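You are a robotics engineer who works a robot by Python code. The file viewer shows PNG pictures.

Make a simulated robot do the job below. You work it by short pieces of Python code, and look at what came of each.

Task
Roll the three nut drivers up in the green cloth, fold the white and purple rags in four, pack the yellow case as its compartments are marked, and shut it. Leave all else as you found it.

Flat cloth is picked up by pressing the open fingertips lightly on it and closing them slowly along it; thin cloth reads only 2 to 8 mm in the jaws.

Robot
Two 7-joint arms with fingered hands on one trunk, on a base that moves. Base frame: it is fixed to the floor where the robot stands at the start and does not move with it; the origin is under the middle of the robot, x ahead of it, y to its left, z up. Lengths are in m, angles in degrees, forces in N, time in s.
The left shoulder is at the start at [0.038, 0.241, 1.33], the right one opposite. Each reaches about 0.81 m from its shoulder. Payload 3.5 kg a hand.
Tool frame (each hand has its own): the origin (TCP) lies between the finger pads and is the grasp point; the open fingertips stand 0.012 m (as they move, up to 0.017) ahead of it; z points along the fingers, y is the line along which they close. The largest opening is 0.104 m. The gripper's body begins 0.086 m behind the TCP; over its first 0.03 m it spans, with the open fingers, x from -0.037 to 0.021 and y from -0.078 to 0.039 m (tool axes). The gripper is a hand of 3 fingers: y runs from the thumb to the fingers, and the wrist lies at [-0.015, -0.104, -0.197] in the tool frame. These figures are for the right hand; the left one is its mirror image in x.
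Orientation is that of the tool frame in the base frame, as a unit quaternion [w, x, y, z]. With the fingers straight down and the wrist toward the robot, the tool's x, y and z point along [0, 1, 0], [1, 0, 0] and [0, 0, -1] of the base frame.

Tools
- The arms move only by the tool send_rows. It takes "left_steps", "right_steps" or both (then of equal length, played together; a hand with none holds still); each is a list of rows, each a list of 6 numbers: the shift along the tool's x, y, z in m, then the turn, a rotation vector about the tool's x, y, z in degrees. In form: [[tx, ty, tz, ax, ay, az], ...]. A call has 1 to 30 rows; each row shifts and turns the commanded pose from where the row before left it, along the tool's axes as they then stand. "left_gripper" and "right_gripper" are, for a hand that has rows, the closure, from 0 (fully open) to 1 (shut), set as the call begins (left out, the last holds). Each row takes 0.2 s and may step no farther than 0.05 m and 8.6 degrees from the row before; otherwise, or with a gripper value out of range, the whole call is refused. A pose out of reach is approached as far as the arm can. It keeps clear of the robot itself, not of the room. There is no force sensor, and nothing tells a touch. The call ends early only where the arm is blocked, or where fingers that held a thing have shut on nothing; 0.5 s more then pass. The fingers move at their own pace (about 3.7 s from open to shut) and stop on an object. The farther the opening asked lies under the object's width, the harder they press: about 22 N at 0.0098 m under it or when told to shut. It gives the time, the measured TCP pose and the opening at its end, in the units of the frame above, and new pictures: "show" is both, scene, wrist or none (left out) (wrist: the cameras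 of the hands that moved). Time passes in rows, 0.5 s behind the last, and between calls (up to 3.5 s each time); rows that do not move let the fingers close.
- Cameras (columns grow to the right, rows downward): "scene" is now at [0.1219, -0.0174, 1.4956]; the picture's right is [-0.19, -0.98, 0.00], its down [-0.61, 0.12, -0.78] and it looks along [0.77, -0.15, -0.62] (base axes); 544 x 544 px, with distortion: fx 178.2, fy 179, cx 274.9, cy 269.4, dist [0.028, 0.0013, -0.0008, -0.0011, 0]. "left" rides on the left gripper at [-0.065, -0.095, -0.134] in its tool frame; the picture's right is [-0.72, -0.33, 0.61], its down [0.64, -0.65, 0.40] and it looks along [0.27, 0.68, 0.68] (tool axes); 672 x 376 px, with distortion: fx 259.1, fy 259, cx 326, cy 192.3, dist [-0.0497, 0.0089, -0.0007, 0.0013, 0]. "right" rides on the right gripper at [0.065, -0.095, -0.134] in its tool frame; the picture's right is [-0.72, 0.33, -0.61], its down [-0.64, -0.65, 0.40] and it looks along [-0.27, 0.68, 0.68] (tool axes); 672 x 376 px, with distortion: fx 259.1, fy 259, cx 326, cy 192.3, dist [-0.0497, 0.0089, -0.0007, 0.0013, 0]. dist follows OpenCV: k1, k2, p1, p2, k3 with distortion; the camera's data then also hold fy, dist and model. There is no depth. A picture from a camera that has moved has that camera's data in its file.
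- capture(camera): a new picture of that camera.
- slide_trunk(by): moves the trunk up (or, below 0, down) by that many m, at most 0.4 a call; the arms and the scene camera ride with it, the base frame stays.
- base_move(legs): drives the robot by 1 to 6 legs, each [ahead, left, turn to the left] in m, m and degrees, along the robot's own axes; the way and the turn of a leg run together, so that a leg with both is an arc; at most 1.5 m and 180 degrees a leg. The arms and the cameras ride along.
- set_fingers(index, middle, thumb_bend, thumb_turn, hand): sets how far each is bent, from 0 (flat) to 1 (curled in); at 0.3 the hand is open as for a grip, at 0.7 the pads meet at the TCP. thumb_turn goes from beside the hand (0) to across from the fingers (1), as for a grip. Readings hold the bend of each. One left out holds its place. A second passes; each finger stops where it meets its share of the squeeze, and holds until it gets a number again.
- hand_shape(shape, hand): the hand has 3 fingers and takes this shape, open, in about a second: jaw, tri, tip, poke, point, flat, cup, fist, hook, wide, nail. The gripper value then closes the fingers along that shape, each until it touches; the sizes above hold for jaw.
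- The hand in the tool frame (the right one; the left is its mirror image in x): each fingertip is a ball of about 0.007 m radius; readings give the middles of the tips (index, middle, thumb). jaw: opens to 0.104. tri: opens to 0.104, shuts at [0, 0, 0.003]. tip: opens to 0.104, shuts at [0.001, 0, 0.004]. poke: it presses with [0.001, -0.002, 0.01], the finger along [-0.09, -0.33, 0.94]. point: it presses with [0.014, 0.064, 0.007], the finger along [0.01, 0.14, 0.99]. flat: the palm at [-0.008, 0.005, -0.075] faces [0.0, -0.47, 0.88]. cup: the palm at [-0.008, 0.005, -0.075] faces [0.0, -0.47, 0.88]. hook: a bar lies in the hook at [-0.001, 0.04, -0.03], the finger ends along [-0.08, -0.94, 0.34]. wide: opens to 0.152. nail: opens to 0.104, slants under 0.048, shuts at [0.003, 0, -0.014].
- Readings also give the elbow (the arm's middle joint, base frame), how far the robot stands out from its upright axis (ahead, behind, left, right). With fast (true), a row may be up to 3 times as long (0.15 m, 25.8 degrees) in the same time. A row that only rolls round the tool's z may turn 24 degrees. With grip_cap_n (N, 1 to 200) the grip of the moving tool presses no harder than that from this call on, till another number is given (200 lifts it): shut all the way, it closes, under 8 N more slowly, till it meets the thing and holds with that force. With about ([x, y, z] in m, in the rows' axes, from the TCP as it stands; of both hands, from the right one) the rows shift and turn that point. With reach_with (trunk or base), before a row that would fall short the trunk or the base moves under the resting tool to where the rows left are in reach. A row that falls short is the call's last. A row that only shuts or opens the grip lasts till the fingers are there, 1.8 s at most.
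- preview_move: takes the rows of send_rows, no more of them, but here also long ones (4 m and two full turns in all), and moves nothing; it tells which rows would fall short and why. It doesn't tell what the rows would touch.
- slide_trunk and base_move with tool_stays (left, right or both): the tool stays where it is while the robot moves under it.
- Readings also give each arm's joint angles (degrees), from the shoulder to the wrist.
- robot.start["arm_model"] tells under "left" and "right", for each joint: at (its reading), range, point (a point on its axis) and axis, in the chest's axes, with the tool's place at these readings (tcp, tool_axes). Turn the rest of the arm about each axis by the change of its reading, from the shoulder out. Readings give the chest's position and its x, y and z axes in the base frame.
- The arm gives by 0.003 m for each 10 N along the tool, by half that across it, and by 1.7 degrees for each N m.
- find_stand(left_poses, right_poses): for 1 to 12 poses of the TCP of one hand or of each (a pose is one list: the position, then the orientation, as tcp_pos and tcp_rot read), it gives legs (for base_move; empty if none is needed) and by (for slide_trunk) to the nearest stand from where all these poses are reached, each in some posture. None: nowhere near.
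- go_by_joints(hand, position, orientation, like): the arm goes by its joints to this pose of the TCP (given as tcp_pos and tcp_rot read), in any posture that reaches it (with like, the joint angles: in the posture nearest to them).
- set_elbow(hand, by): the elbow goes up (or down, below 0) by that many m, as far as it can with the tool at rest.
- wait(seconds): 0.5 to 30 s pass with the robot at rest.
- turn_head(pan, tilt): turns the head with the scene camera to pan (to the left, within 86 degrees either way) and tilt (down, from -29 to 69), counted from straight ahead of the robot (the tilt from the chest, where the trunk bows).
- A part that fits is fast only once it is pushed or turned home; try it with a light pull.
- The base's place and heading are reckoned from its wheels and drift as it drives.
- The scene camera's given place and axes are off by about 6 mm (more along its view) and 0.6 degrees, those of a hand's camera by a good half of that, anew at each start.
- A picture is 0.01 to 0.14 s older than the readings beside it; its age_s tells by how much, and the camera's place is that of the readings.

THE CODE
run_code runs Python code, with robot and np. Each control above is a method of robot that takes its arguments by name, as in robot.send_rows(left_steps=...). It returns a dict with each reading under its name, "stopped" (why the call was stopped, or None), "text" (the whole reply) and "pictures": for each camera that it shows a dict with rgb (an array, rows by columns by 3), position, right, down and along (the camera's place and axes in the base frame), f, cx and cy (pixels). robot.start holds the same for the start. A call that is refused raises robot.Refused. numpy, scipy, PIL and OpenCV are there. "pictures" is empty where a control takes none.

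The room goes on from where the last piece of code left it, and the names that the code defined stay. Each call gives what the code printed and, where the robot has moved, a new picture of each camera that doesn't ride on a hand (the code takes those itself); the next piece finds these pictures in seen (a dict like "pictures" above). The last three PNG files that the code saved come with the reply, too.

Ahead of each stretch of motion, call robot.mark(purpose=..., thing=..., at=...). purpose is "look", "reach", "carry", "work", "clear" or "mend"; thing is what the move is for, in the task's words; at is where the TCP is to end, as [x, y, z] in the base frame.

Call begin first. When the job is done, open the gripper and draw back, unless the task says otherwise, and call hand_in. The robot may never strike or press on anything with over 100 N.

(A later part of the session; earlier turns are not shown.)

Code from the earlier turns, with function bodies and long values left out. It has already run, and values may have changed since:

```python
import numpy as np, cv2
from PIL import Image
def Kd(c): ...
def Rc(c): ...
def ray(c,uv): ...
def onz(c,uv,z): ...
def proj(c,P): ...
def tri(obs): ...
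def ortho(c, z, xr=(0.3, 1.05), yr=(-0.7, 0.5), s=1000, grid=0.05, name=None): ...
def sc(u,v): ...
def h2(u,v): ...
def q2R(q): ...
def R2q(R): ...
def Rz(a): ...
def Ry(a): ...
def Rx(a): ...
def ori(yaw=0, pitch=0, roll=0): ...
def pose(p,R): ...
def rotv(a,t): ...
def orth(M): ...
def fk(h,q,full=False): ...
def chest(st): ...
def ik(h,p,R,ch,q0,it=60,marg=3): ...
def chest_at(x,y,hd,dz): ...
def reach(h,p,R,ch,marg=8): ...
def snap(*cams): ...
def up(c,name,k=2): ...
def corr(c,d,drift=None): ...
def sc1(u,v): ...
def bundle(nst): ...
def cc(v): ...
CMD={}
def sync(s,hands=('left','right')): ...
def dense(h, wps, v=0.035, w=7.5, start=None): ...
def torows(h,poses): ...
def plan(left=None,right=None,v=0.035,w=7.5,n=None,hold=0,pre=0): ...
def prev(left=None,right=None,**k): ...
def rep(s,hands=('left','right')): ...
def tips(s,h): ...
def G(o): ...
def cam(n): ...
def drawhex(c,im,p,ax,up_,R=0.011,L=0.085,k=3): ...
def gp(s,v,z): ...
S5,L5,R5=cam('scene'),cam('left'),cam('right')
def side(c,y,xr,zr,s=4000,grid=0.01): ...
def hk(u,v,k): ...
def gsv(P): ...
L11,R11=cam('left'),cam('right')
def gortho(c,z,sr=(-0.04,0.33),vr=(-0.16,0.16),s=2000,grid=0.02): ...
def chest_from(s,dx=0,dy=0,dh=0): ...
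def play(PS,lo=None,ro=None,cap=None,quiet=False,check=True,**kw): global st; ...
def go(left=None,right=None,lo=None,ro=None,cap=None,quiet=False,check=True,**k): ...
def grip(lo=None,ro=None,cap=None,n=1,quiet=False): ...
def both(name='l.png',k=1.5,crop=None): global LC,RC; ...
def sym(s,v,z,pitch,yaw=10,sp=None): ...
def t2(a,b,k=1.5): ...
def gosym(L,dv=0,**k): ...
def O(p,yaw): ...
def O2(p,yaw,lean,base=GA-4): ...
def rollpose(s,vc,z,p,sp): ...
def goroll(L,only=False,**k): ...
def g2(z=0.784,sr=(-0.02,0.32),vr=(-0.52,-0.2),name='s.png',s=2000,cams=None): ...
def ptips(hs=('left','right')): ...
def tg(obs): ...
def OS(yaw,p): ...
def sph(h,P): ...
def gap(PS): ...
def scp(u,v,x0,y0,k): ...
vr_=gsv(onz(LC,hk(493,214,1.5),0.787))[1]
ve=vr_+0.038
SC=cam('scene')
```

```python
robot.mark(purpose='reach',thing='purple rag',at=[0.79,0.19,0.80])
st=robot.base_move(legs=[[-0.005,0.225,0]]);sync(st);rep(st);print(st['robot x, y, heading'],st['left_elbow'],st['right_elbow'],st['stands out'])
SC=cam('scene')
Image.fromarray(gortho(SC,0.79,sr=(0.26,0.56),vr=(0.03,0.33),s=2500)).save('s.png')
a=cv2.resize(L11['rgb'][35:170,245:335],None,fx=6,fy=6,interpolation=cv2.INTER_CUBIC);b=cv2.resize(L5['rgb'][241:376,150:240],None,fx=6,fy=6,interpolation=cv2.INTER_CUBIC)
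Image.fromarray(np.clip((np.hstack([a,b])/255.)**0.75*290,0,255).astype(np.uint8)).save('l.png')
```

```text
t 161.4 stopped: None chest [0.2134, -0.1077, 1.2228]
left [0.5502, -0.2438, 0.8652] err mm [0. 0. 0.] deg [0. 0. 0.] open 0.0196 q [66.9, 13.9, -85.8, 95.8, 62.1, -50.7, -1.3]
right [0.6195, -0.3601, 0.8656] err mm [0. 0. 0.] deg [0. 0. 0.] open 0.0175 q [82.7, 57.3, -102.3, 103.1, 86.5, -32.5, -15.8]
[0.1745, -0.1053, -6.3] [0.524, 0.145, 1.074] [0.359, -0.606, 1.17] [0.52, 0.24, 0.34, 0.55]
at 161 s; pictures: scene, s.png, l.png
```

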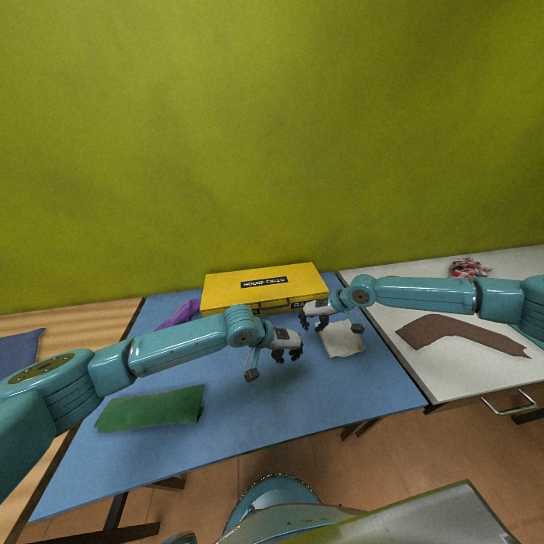

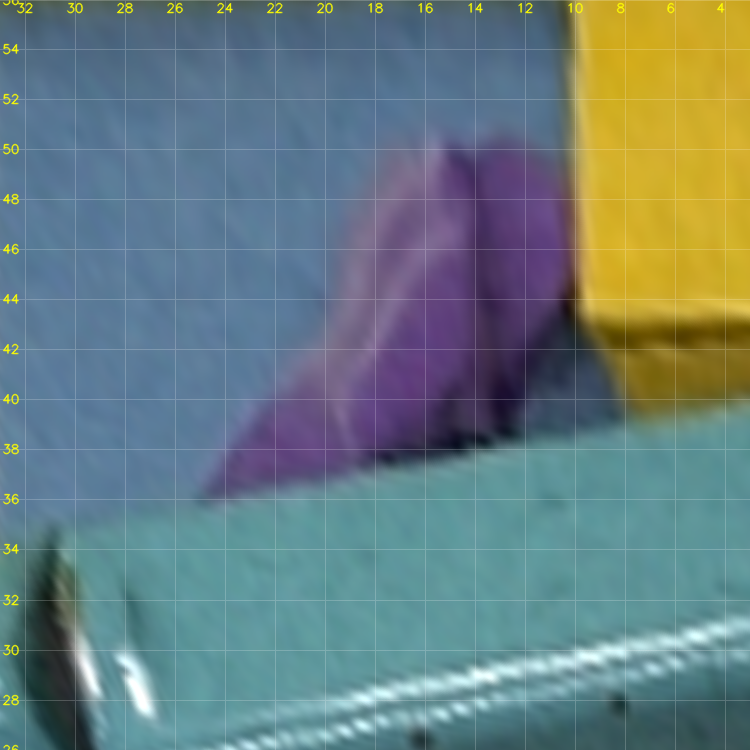

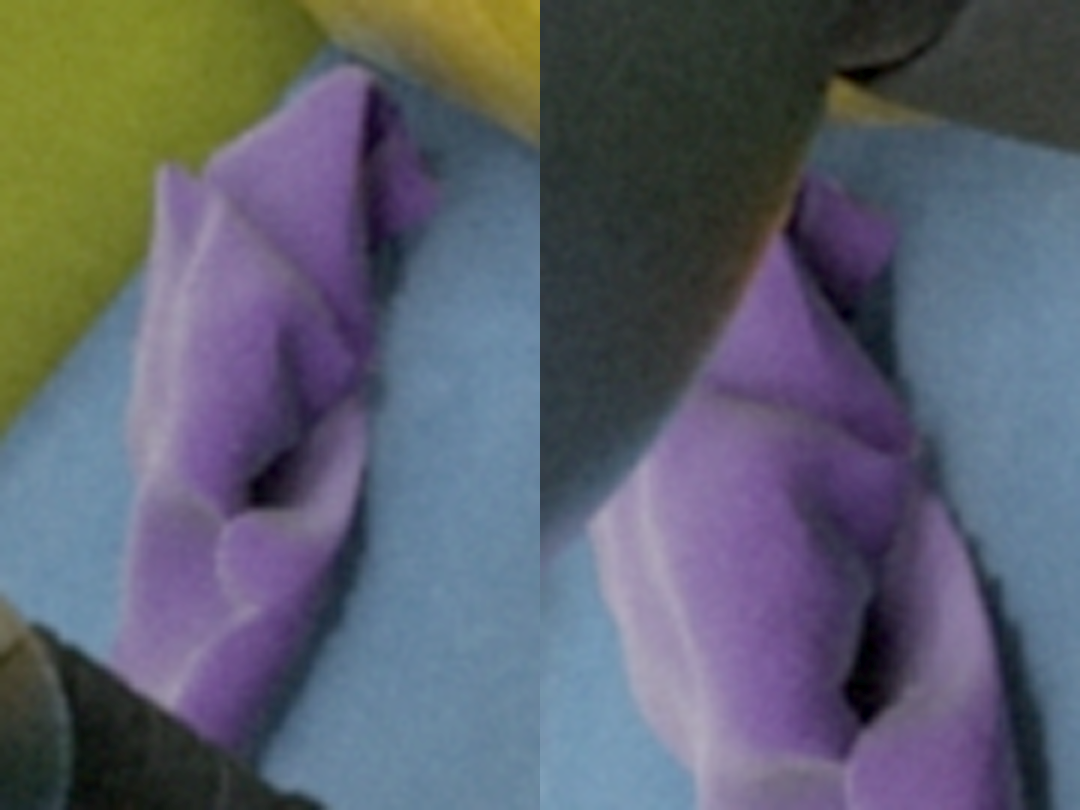

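```python
Lw=[(gp(0.17,0.0,0.885),OS(-35,5),0.04),(gp(0.30,0.235,0.86),OS(20,8),0.04)]
Rw=[(gp(0.12,-0.25,0.90),OS(35,5),0.03)]
PS,_=plan(Lw,Rw);print(gap(PS))
play(PS,lo=0.045,ro=0.045)
both();SC=cam('scene')
g2(z=0.79,sr=(0.28,0.54),vr=(0.06,0.32),cams=(LC,SC),s=2500)
up(LC,'r.png')
```

```text
[0.063 0.078 0.1   0.125 0.154 0.184 0.215 0.247 0.28  0.283 0.288 0.297 0.31  0.329]
t 164.8 stopped: None chest [0.213, -0.1075, 1.2238]
left [0.7755, 0.1755, 0.8594] err mm [ 0.9 -0.2 -0.6] deg [-0.3  0.1 -0.3] open 0.045 q [49.4, 53.2, -60.0, 97.1, 21.1, -61.8, 69.3]
right [0.5289, -0.2792, 0.8997] err mm [ 0.1  0.4 -0.3] deg [0.1 0.  0.1] open 0.0436 q [67.0, 59.1, -92.1, 138.7, 23.5, -58.3, 60.6]
at 165 s; pictures: scene, l.png, s.png, r.png
```

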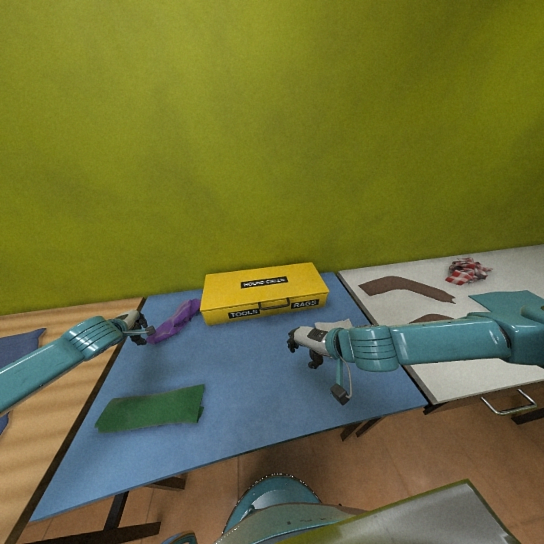

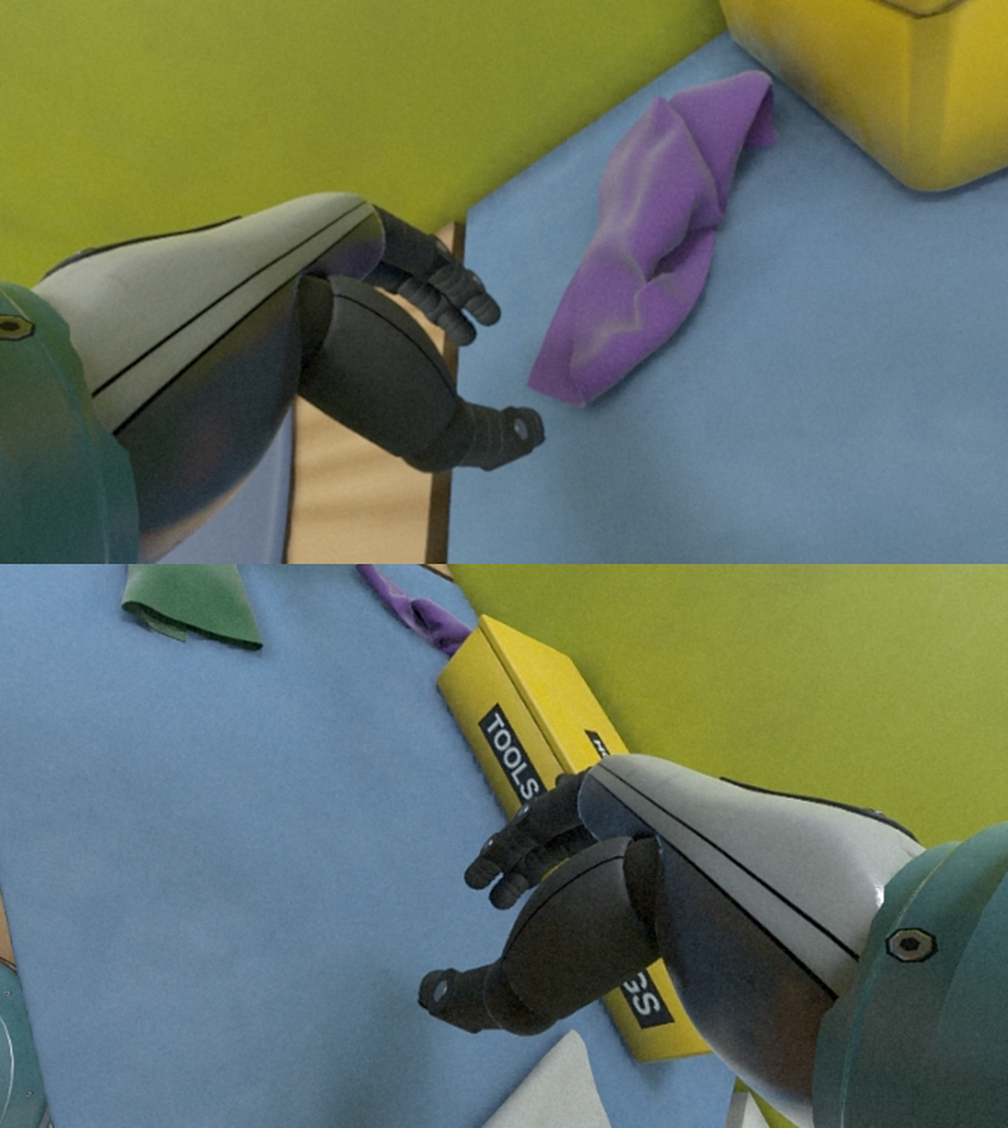

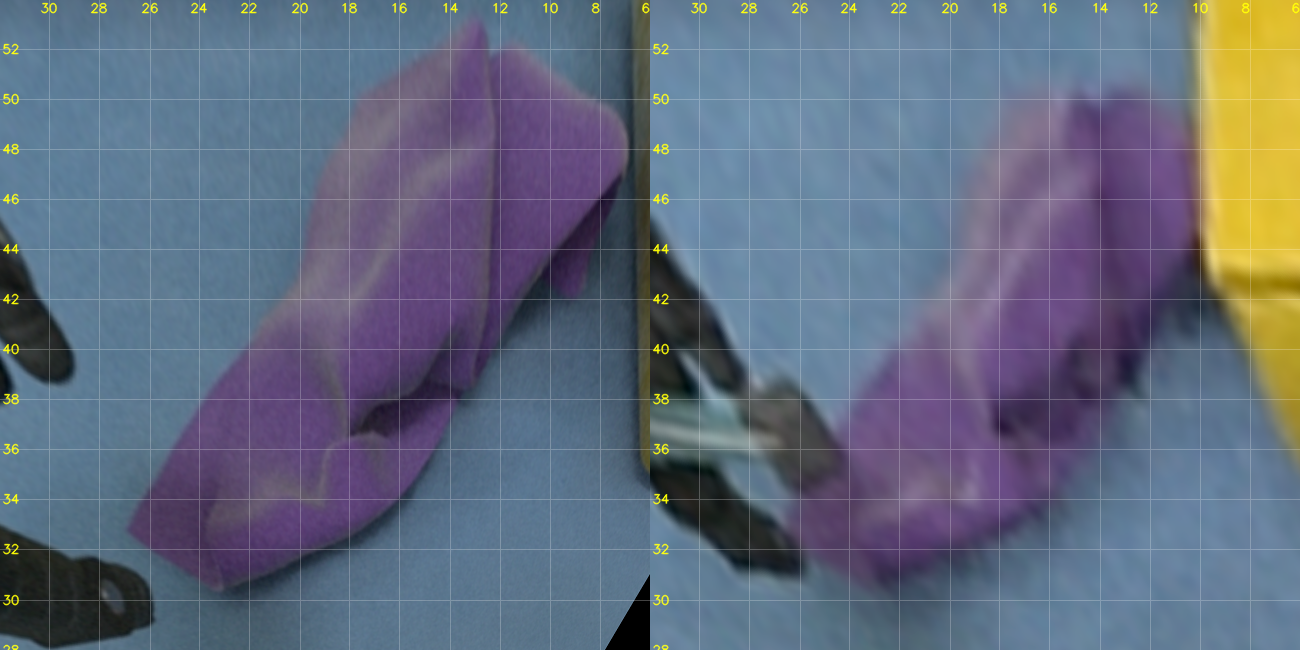

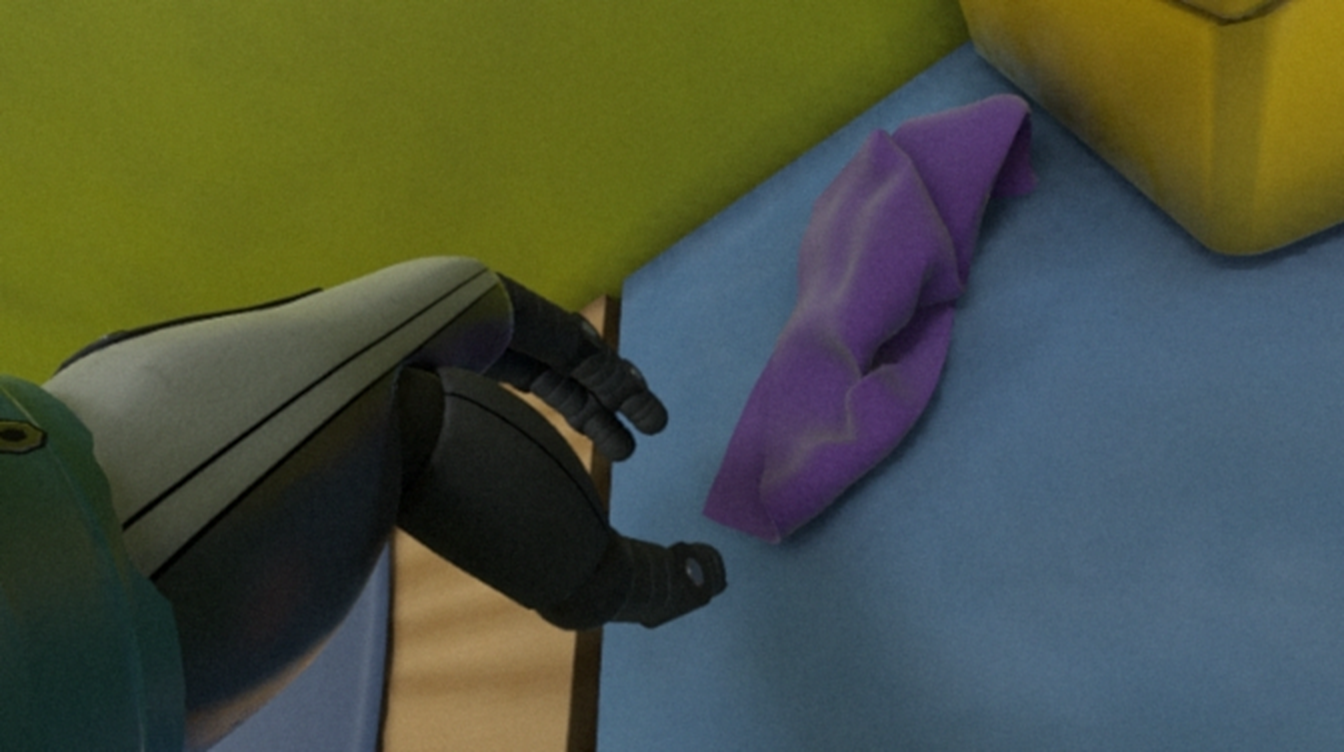

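```python
def stack(n,k=6):
    cs=[cam(n) for i in range(k)];c=dict(cs[-1]);c['rgb']=np.mean([x['rgb'] for x in cs],axis=0).round().astype(np.uint8);return c
def enh(im,lo=0,hi=170,g=0.9): return (np.clip((im.astype(float)-lo)/(hi-lo),0,1)**g*255).astype(np.uint8)
LS=stack('left')
Image.fromarray(enh(cv2.resize(LS['rgb'][35:285,335:535],None,fx=4.4,fy=4.4,interpolation=cv2.INTER_CUBIC),20,140)).save('l.png')
Image.fromarray(enh(gortho(LS,0.785,sr=(0.29,0.41),vr=(0.16,0.29),s=6000,grid=0.01),20,140)).save('s.png')
```

```text
at 165 s; pictures: l.png, s.png
```

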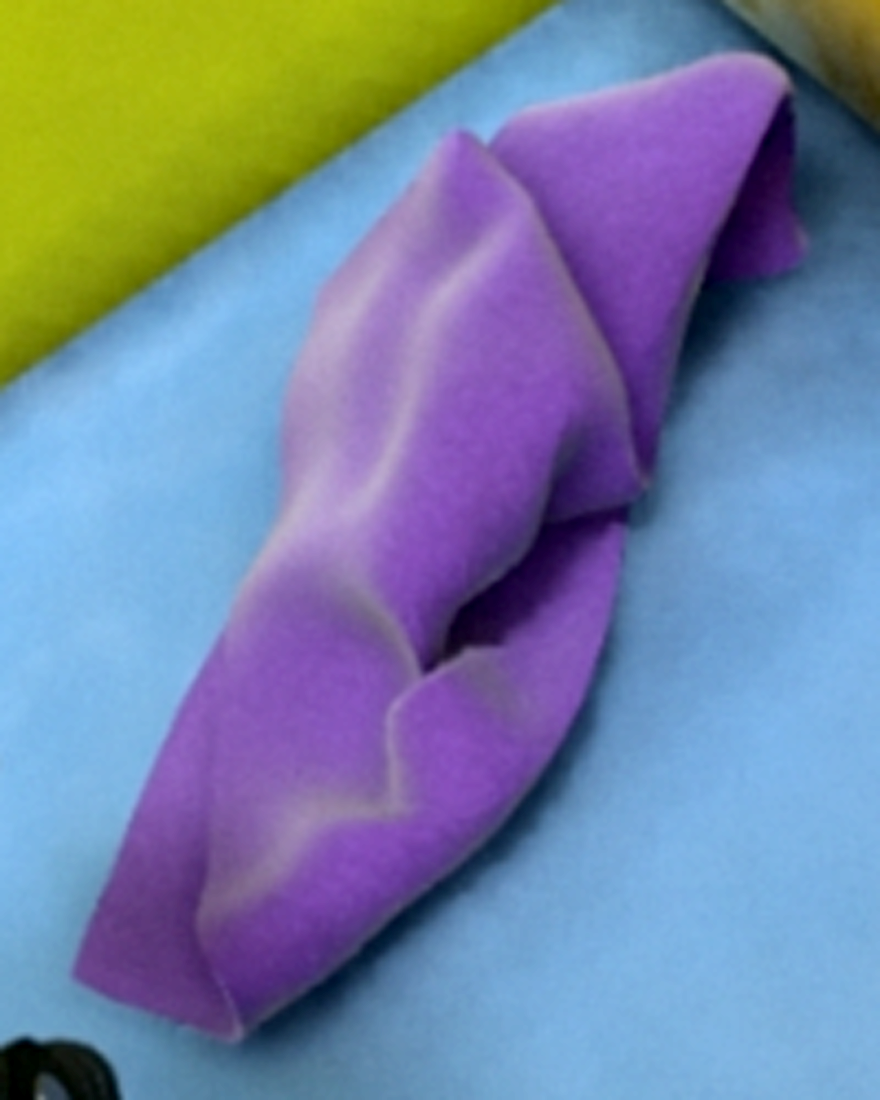

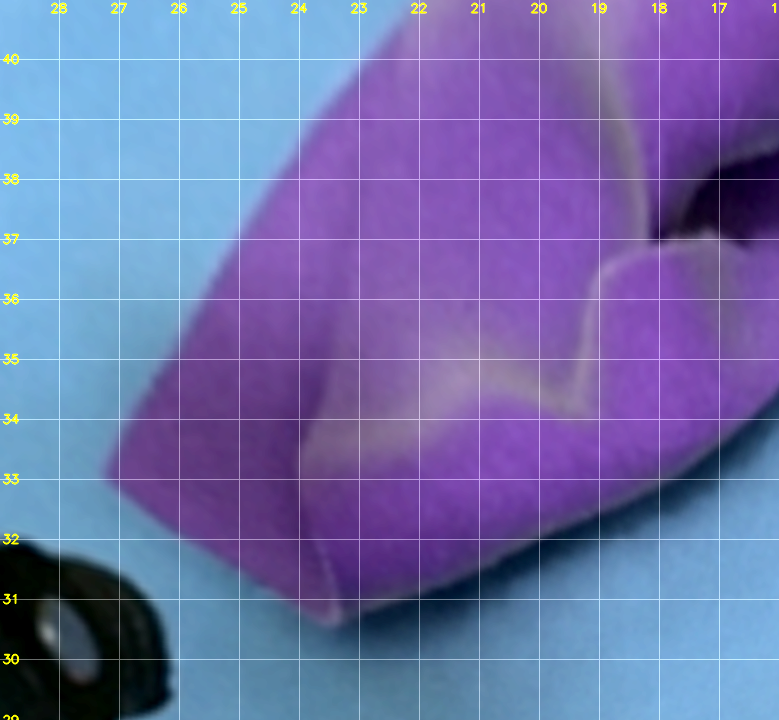

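```python
go(left=[(gp(0.338,0.253,0.812),OS(12,0),0.015),(gp(0.339,0.2535,0.7895),None,0.005)],lo=0.038)
ptips(['left'])
def one(n='left',name='l.png',k=2):
    c=cam(n);Image.fromarray(enh(c['rgb'],0,200,0.8)).resize((int(672*k),int(376*k)),Image.LANCZOS).save(name);return c
one('left','r.png')
go(left=[(gp(0.339,0.2535,0.7897),None)],n=5,hold=3,lo=0,cap=15)
ptips(['left']);LC=one('left')
```

```text
t 167.0 stopped: None chest [0.2126, -0.1076, 1.2238]
left [0.8171, 0.1884, 0.7913] err mm [ 1.3 -0.2  1.8] deg [ 0.1 -0.4 -0. ] open 0.0394 q [54.0, 43.0, -62.9, 68.1, 37.1, -45.4, 45.1]
[[0.3663, 0.2529, 0.7874], [0.3634, 0.27, 0.7869], [0.3139, 0.2476, 0.7875]]
t 171.0 stopped: None chest [0.2125, -0.1077, 1.2238]
left [0.8174, 0.1879, 0.7915] err mm [ 1.6 -0.7  1.8] deg [ 0.  -0.2 -0.2] open 0.0 q [54.3, 42.9, -62.9, 67.6, 37.9, -45.4, 44.3]
[[0.3405, 0.2468, 0.7889], [0.3399, 0.2627, 0.7878], [0.3351, 0.2541, 0.7883]]
at 171 s; pictures: scene, r.png, l.png
```

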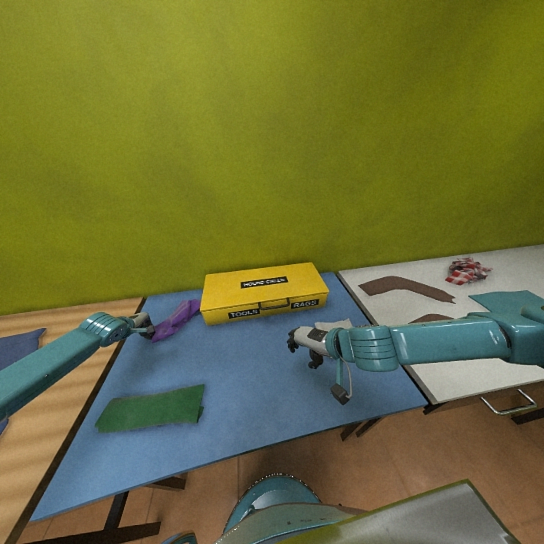

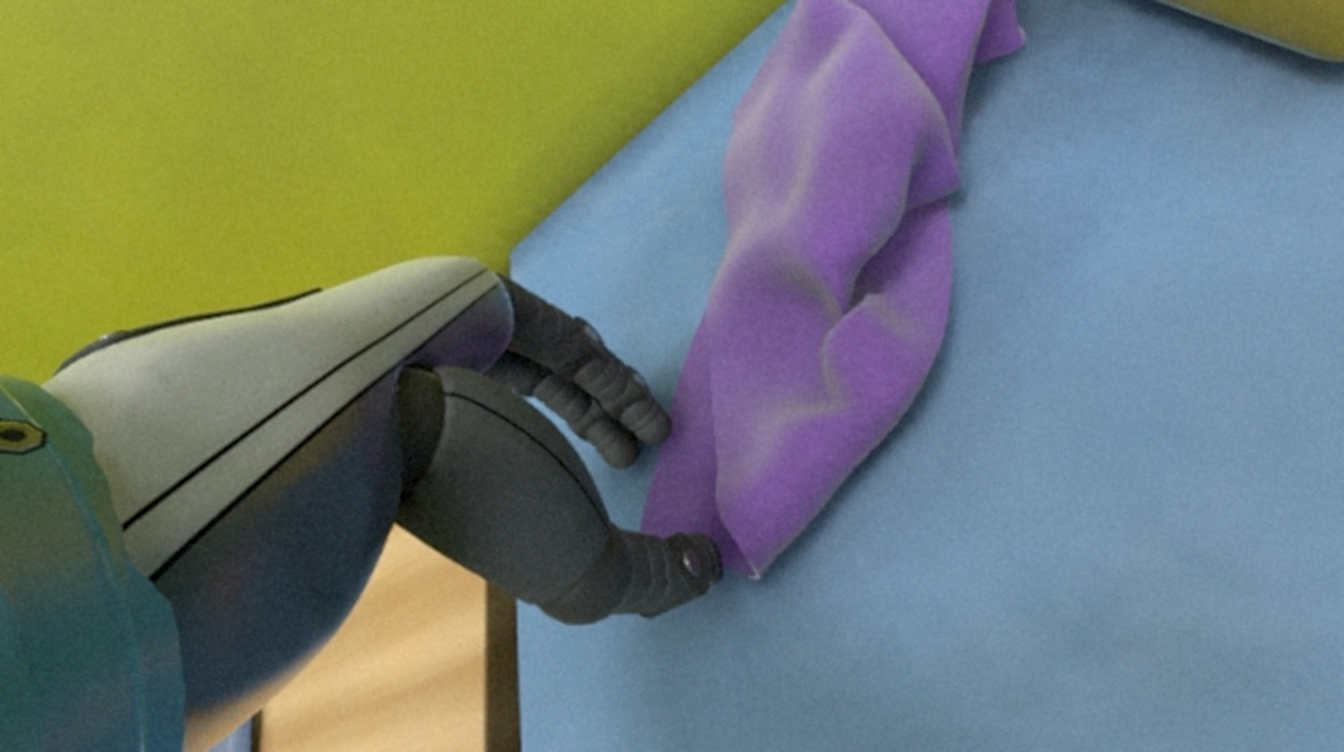

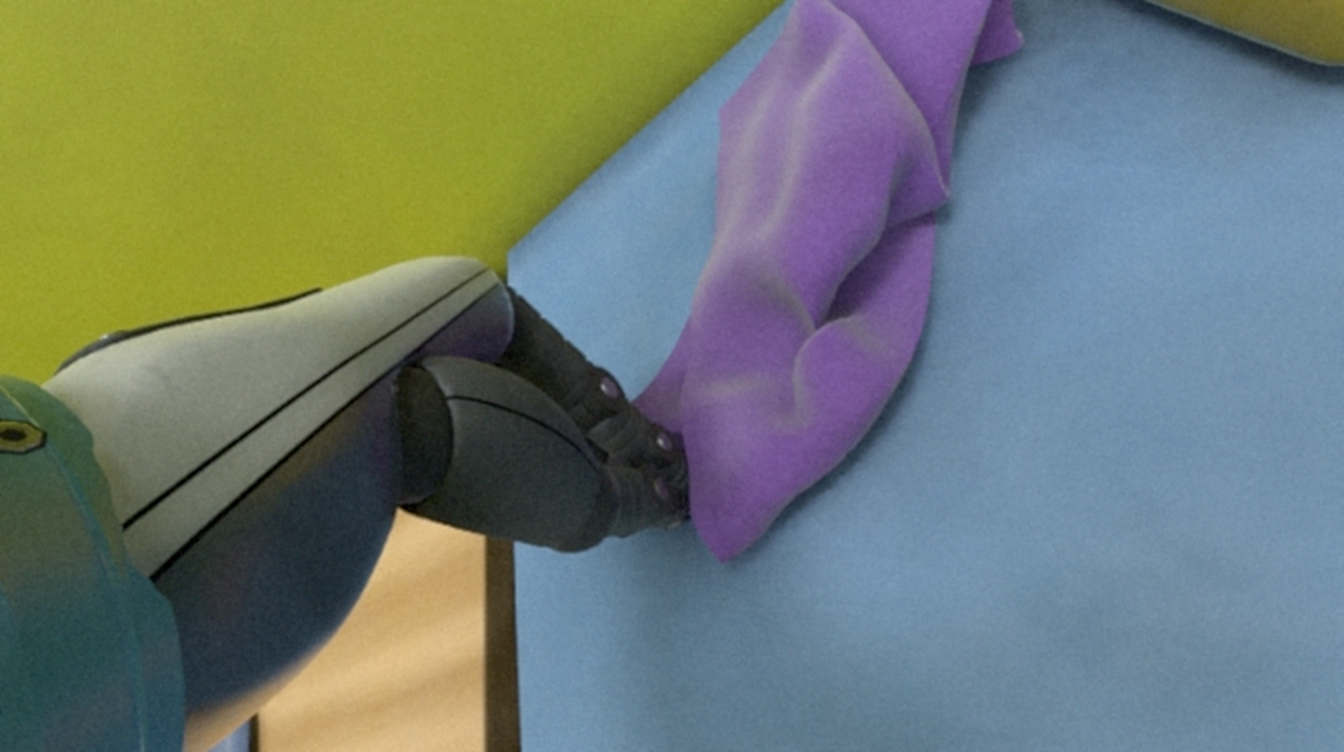

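```python
go(left=[(gp(0.338,0.252,0.82),None,0.01)])
LC=one('left');Image.fromarray(enh(gortho(LC,0.785,sr=(0.29,0.41),vr=(0.17,0.31),s=5000,grid=0.01),20,140)).save('s.png')
```

```text
t 172.3 stopped: None chest [0.2135, -0.1076, 1.2222]
left [0.8158, 0.1869, 0.8191] err mm [ 1.2 -0.3 -0.9] deg [ 0.2  0.  -0.1] open 0.0 q [57.0, 46.0, -64.3, 73.5, 39.5, -49.5, 46.0]
at 172 s; pictures: scene, l.png, s.png
```

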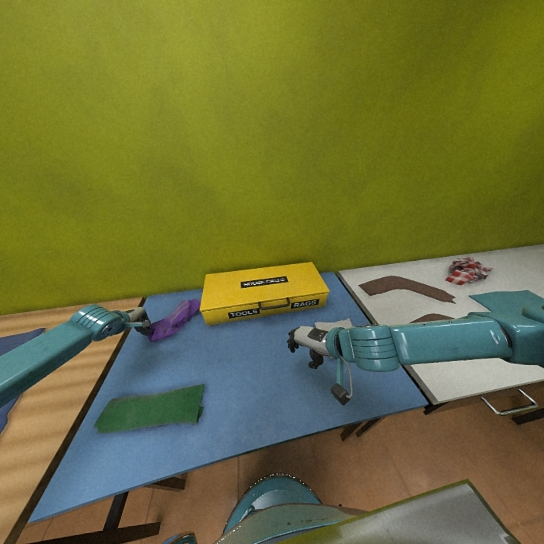

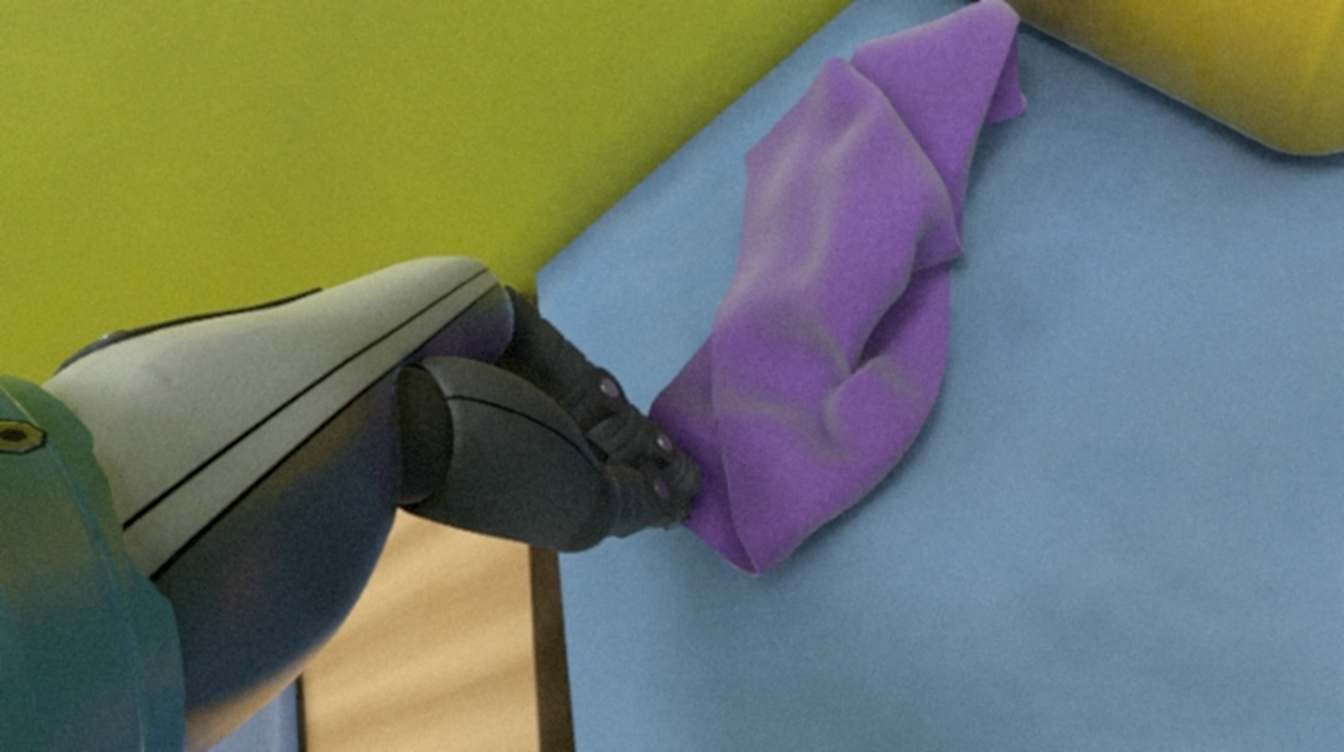

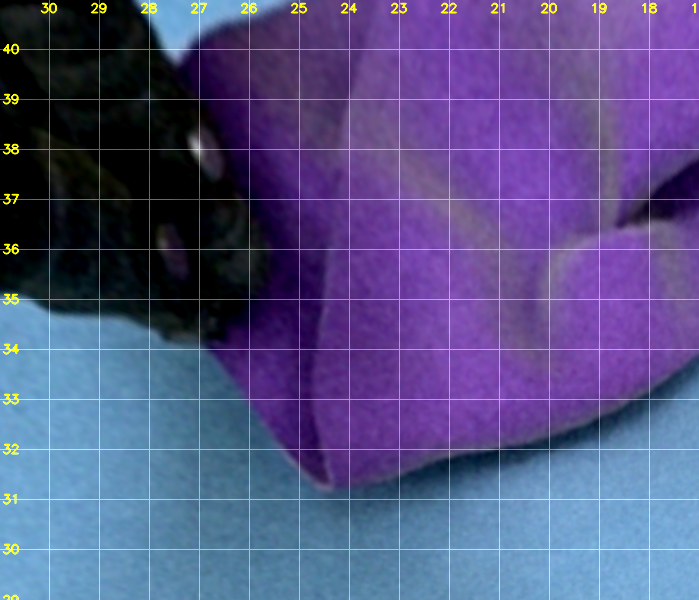

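```python
robot.mark(purpose='carry',thing='purple rag',at=list(gp(0.2,-0.03,1.17)))
go(left=[(gp(0.33,0.235,0.87),OS(5,3),0.015),(gp(0.32,0.20,0.96),OS(-10,10),0.025)])
LC=one('left');RC=one('right','r.png')
```

```text
t 174.6 stopped: None chest [0.2133, -0.1076, 1.2226]
left [0.7906, 0.1386, 0.9596] err mm [ 1.1  0.4 -0.4] deg [-0.   0.2  0. ] open 0.0 q [63.5, 59.8, -61.7, 99.2, 51.6, -49.3, 31.6]
at 175 s; pictures: scene, l.png, r.png
```

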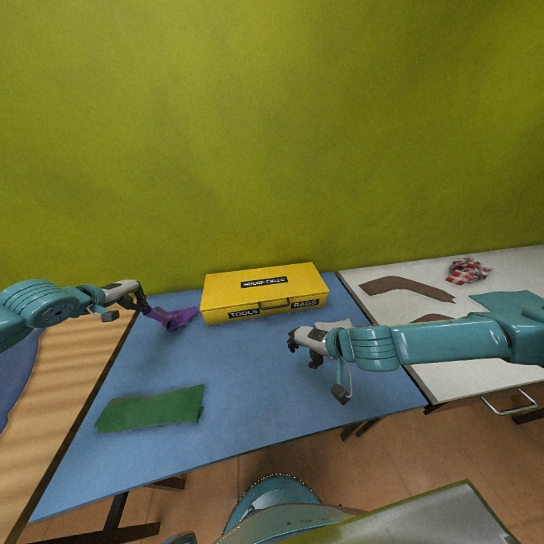

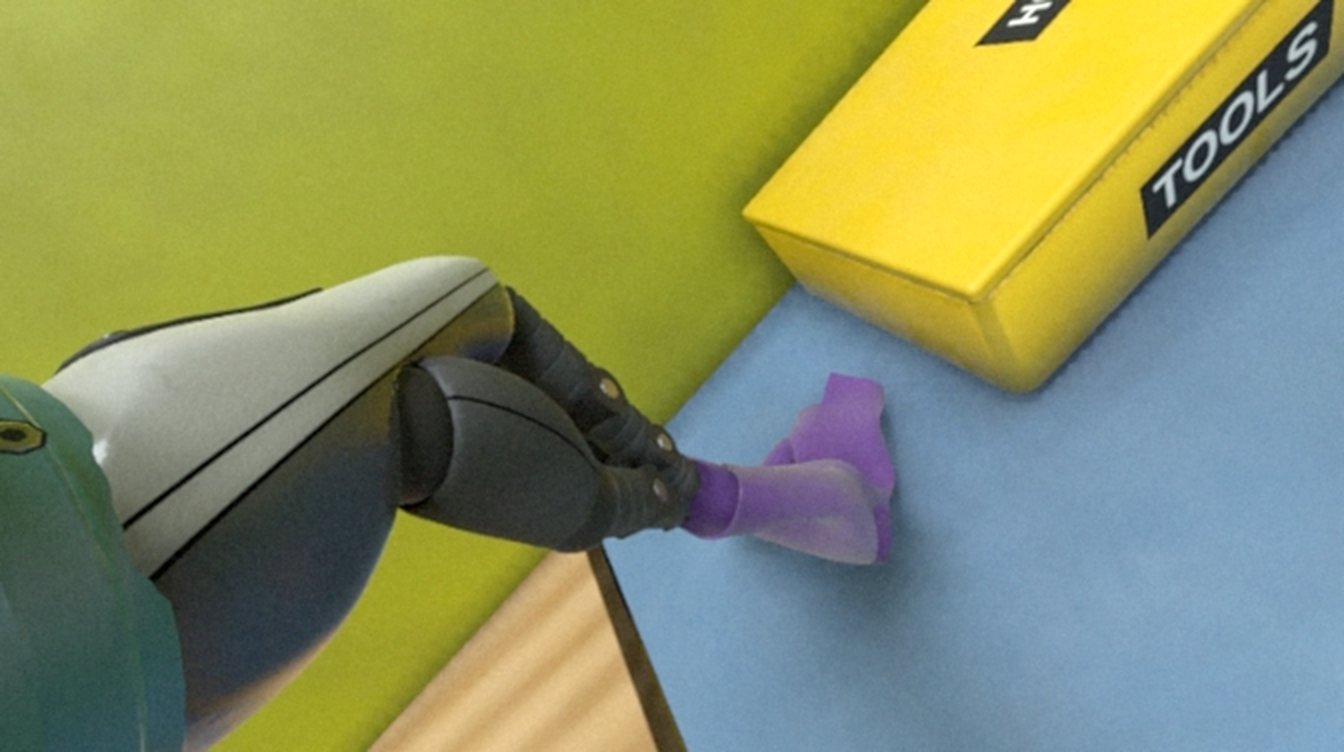

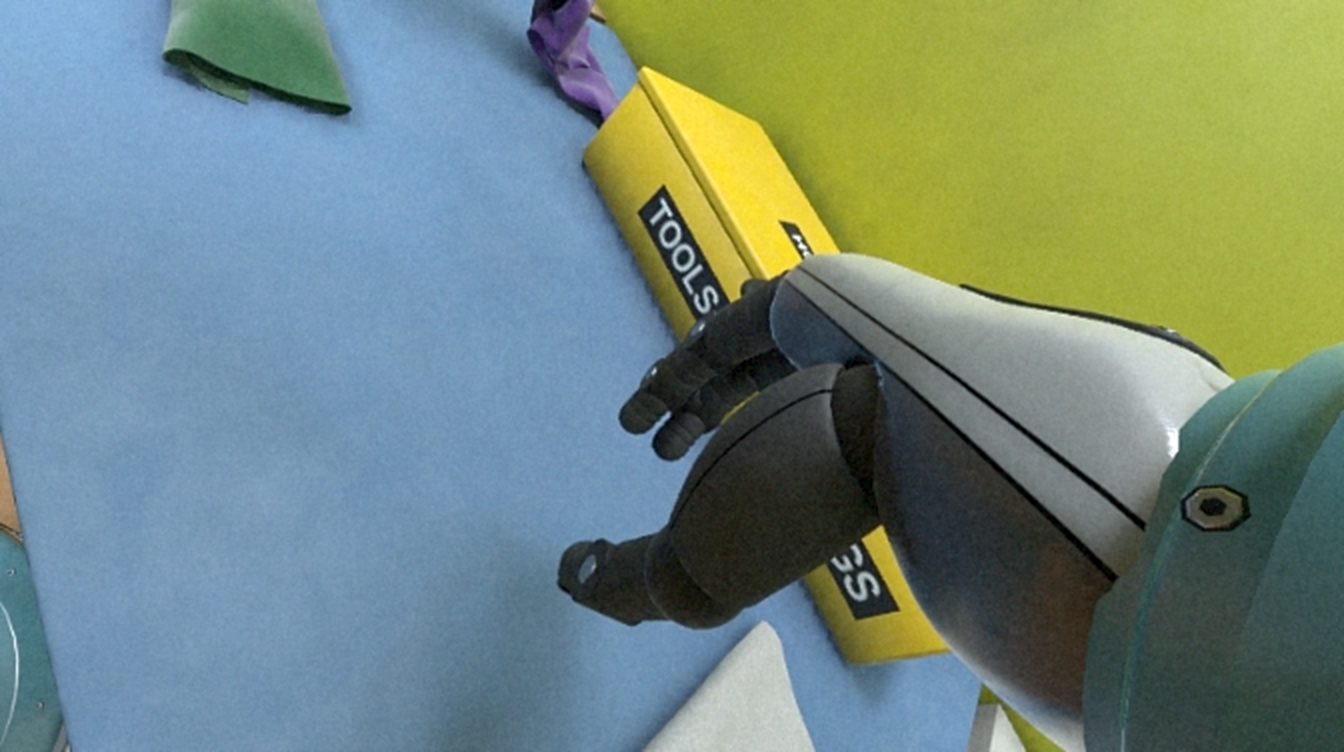

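```python
import inspect
print(CMD)
SC=stack('scene')
both()
from PIL import Image
Image.fromarray(SC['rgb']).resize((1088,1088),Image.LANCZOS).save('s.png')
```

```text
{'left': (array([0.7895, 0.1382, 0.96  ]), array([[ 0.309 ,  0.9366,  0.1651],
       [ 0.9511, -0.3043, -0.0537],
       [-0.    ,  0.1736, -0.9848]])), 'right': (array([ 0.5288, -0.2796,  0.9   ]), array([[-0.454 ,  0.8876,  0.0777],
       [ 0.891 ,  0.4523,  0.0396],
       [-0.    ,  0.0872, -0.9962]]))}
at 175 s; pictures: l.png, s.png
```

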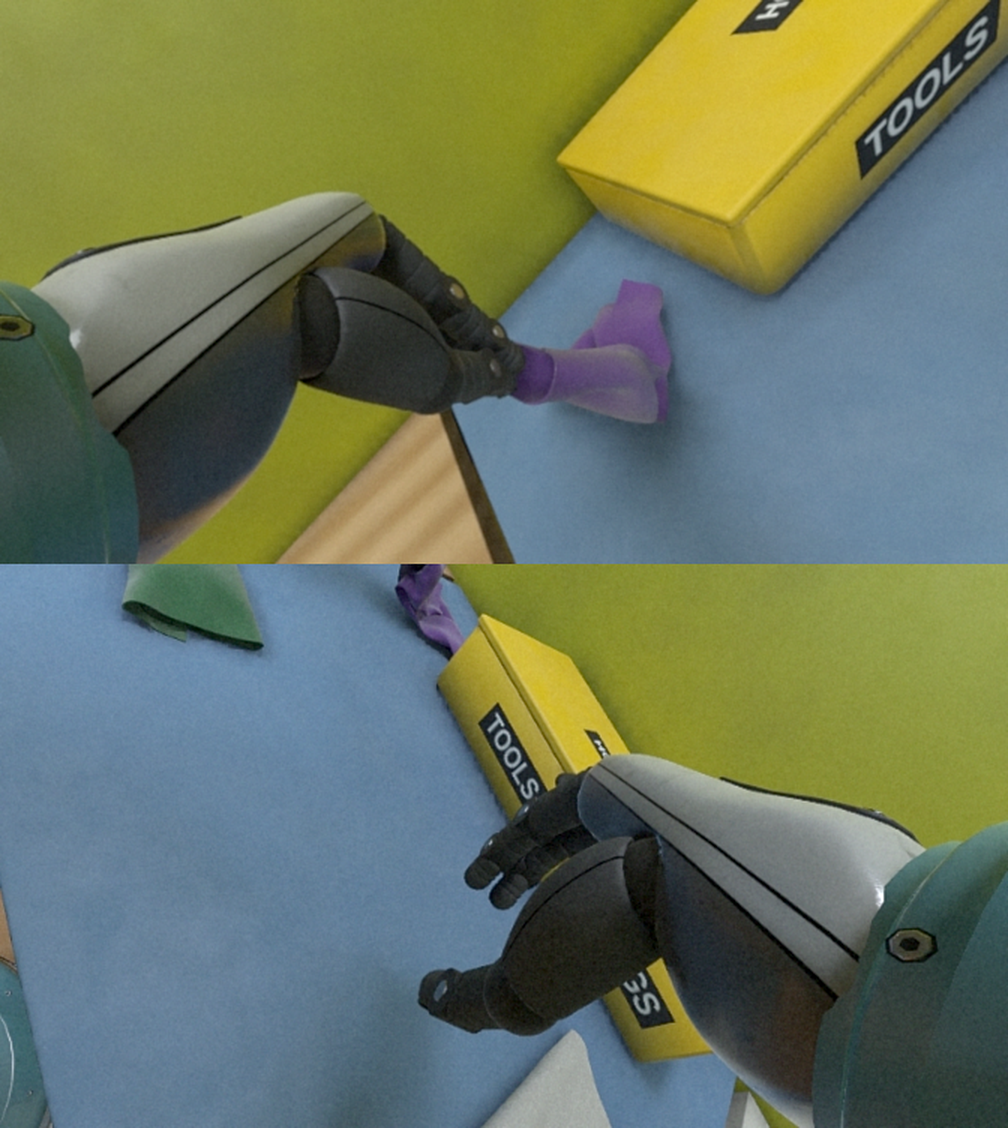

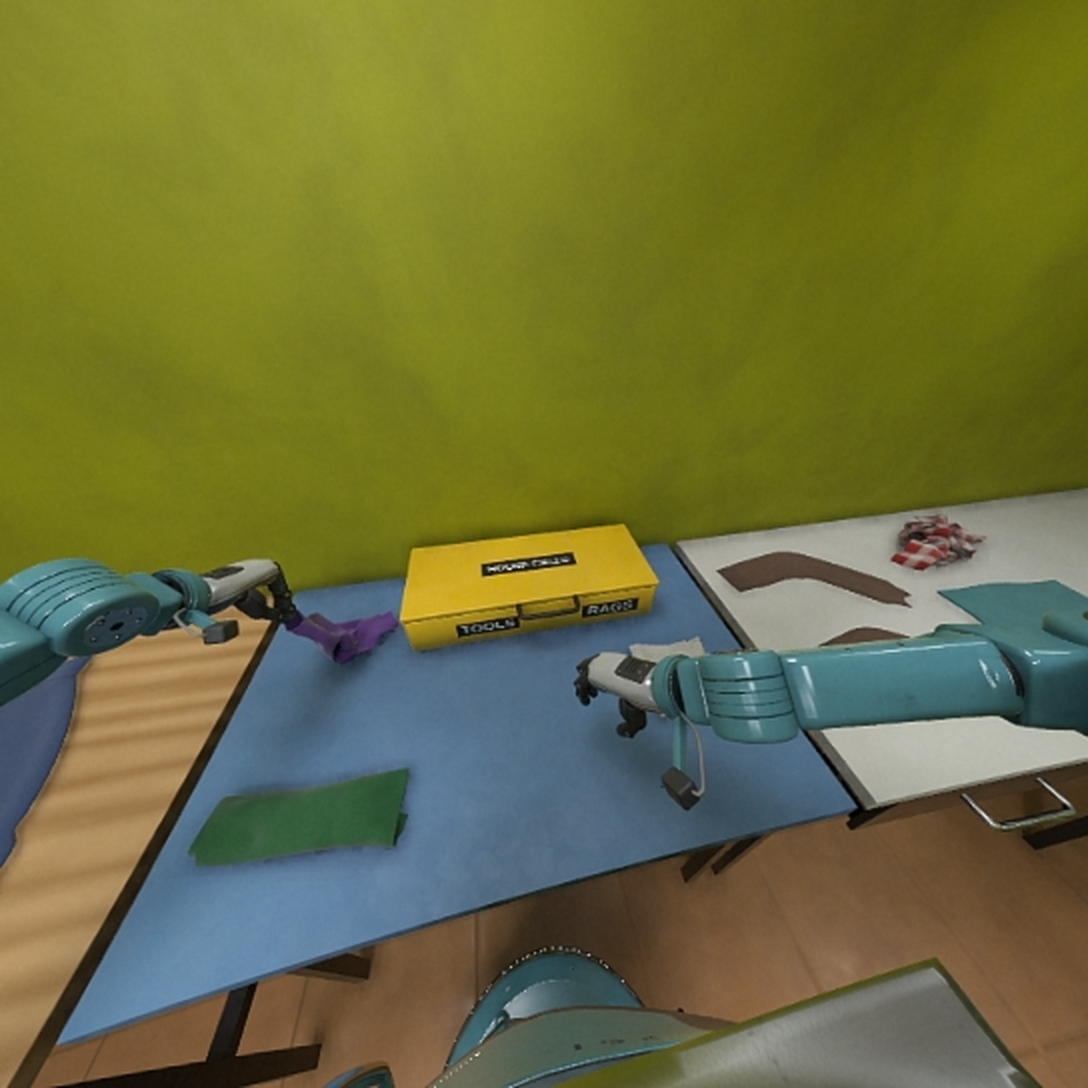

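```python
import dis
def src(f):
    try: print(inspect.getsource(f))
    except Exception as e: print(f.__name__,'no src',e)
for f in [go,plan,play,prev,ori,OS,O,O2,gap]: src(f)
print(np.round(OS(0,0),2)); print(np.round(OS(0,60),2)); print(np.round(ori(0,0,30),2))
r=prev(left=[(gp(0.29,0.17,1.08),OS(-15,25)),(gp(0.22,0.03,1.17),OS(-25,50))])
print(r)
```

```text
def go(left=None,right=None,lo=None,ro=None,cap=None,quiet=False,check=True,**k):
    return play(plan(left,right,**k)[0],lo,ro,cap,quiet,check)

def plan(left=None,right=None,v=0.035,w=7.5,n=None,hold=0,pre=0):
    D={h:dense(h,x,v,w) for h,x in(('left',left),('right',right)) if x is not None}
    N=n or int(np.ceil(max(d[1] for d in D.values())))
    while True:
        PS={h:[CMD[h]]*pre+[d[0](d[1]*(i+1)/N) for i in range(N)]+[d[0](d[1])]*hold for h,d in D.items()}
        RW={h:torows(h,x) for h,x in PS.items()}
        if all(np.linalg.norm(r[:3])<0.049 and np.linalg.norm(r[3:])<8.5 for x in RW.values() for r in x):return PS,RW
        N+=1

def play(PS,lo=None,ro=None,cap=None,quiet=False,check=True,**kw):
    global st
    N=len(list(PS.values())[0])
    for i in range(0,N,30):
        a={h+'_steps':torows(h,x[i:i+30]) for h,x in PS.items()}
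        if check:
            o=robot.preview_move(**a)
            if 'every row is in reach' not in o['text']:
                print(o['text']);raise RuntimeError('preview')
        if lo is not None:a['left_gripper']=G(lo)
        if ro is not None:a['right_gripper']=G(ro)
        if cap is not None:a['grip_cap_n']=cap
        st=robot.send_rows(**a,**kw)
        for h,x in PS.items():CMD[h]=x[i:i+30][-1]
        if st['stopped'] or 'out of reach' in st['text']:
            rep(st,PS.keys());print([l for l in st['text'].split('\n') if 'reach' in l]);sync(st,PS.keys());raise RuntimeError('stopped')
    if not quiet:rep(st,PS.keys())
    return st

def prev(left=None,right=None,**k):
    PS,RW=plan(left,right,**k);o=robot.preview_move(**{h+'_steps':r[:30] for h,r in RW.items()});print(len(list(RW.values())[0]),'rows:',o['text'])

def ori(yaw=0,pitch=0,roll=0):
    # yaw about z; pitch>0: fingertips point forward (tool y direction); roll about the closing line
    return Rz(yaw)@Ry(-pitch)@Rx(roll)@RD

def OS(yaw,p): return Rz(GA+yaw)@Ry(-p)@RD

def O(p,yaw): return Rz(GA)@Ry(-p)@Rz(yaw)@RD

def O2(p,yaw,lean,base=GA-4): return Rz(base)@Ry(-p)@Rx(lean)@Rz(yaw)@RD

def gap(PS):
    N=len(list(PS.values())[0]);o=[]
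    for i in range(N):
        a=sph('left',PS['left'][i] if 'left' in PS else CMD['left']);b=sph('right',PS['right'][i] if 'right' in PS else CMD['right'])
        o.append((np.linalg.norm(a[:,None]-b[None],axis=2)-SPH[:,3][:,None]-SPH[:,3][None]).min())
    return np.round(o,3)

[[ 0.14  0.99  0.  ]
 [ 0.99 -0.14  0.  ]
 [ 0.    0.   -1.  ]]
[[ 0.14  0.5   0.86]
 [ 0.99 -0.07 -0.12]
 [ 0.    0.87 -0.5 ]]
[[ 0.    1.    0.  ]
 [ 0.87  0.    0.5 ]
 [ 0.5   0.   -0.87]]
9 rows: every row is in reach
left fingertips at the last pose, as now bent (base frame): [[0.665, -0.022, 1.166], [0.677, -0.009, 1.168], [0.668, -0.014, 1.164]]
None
at 175 s; pictures: scene
```

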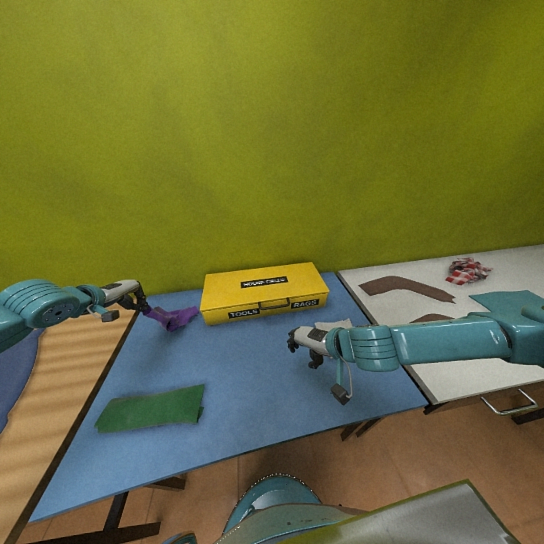

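```python
robot.mark(purpose="carry",thing="purple rag",at=list(map(float,gp(0.22,0.0,1.17))))
go(left=[(gp(0.30,0.18,1.10),OS(-15,22),0.03),(gp(0.25,0.08,1.16),OS(-22,32),0.03),(gp(0.22,0.0,1.17),OS(-25,35),0.025)],hold=2)
SC=stack('scene')
both()
Image.fromarray(SC['rgb'][200:440,140:380]).resize((1080,1080),Image.LANCZOS).save('s.png')
```

```text
t 178.0 stopped: None chest [0.2132, -0.1077, 1.2232]
left [0.6634, -0.0452, 1.1702] err mm [0.7 0.7 0.2] deg [ 0.1 -0.1 -0.1] open 0.0 q [74.1, 52.1, -52.1, 139.3, 37.4, -69.1, 55.5]
at 180 s; pictures: scene, l.png, s.png
```

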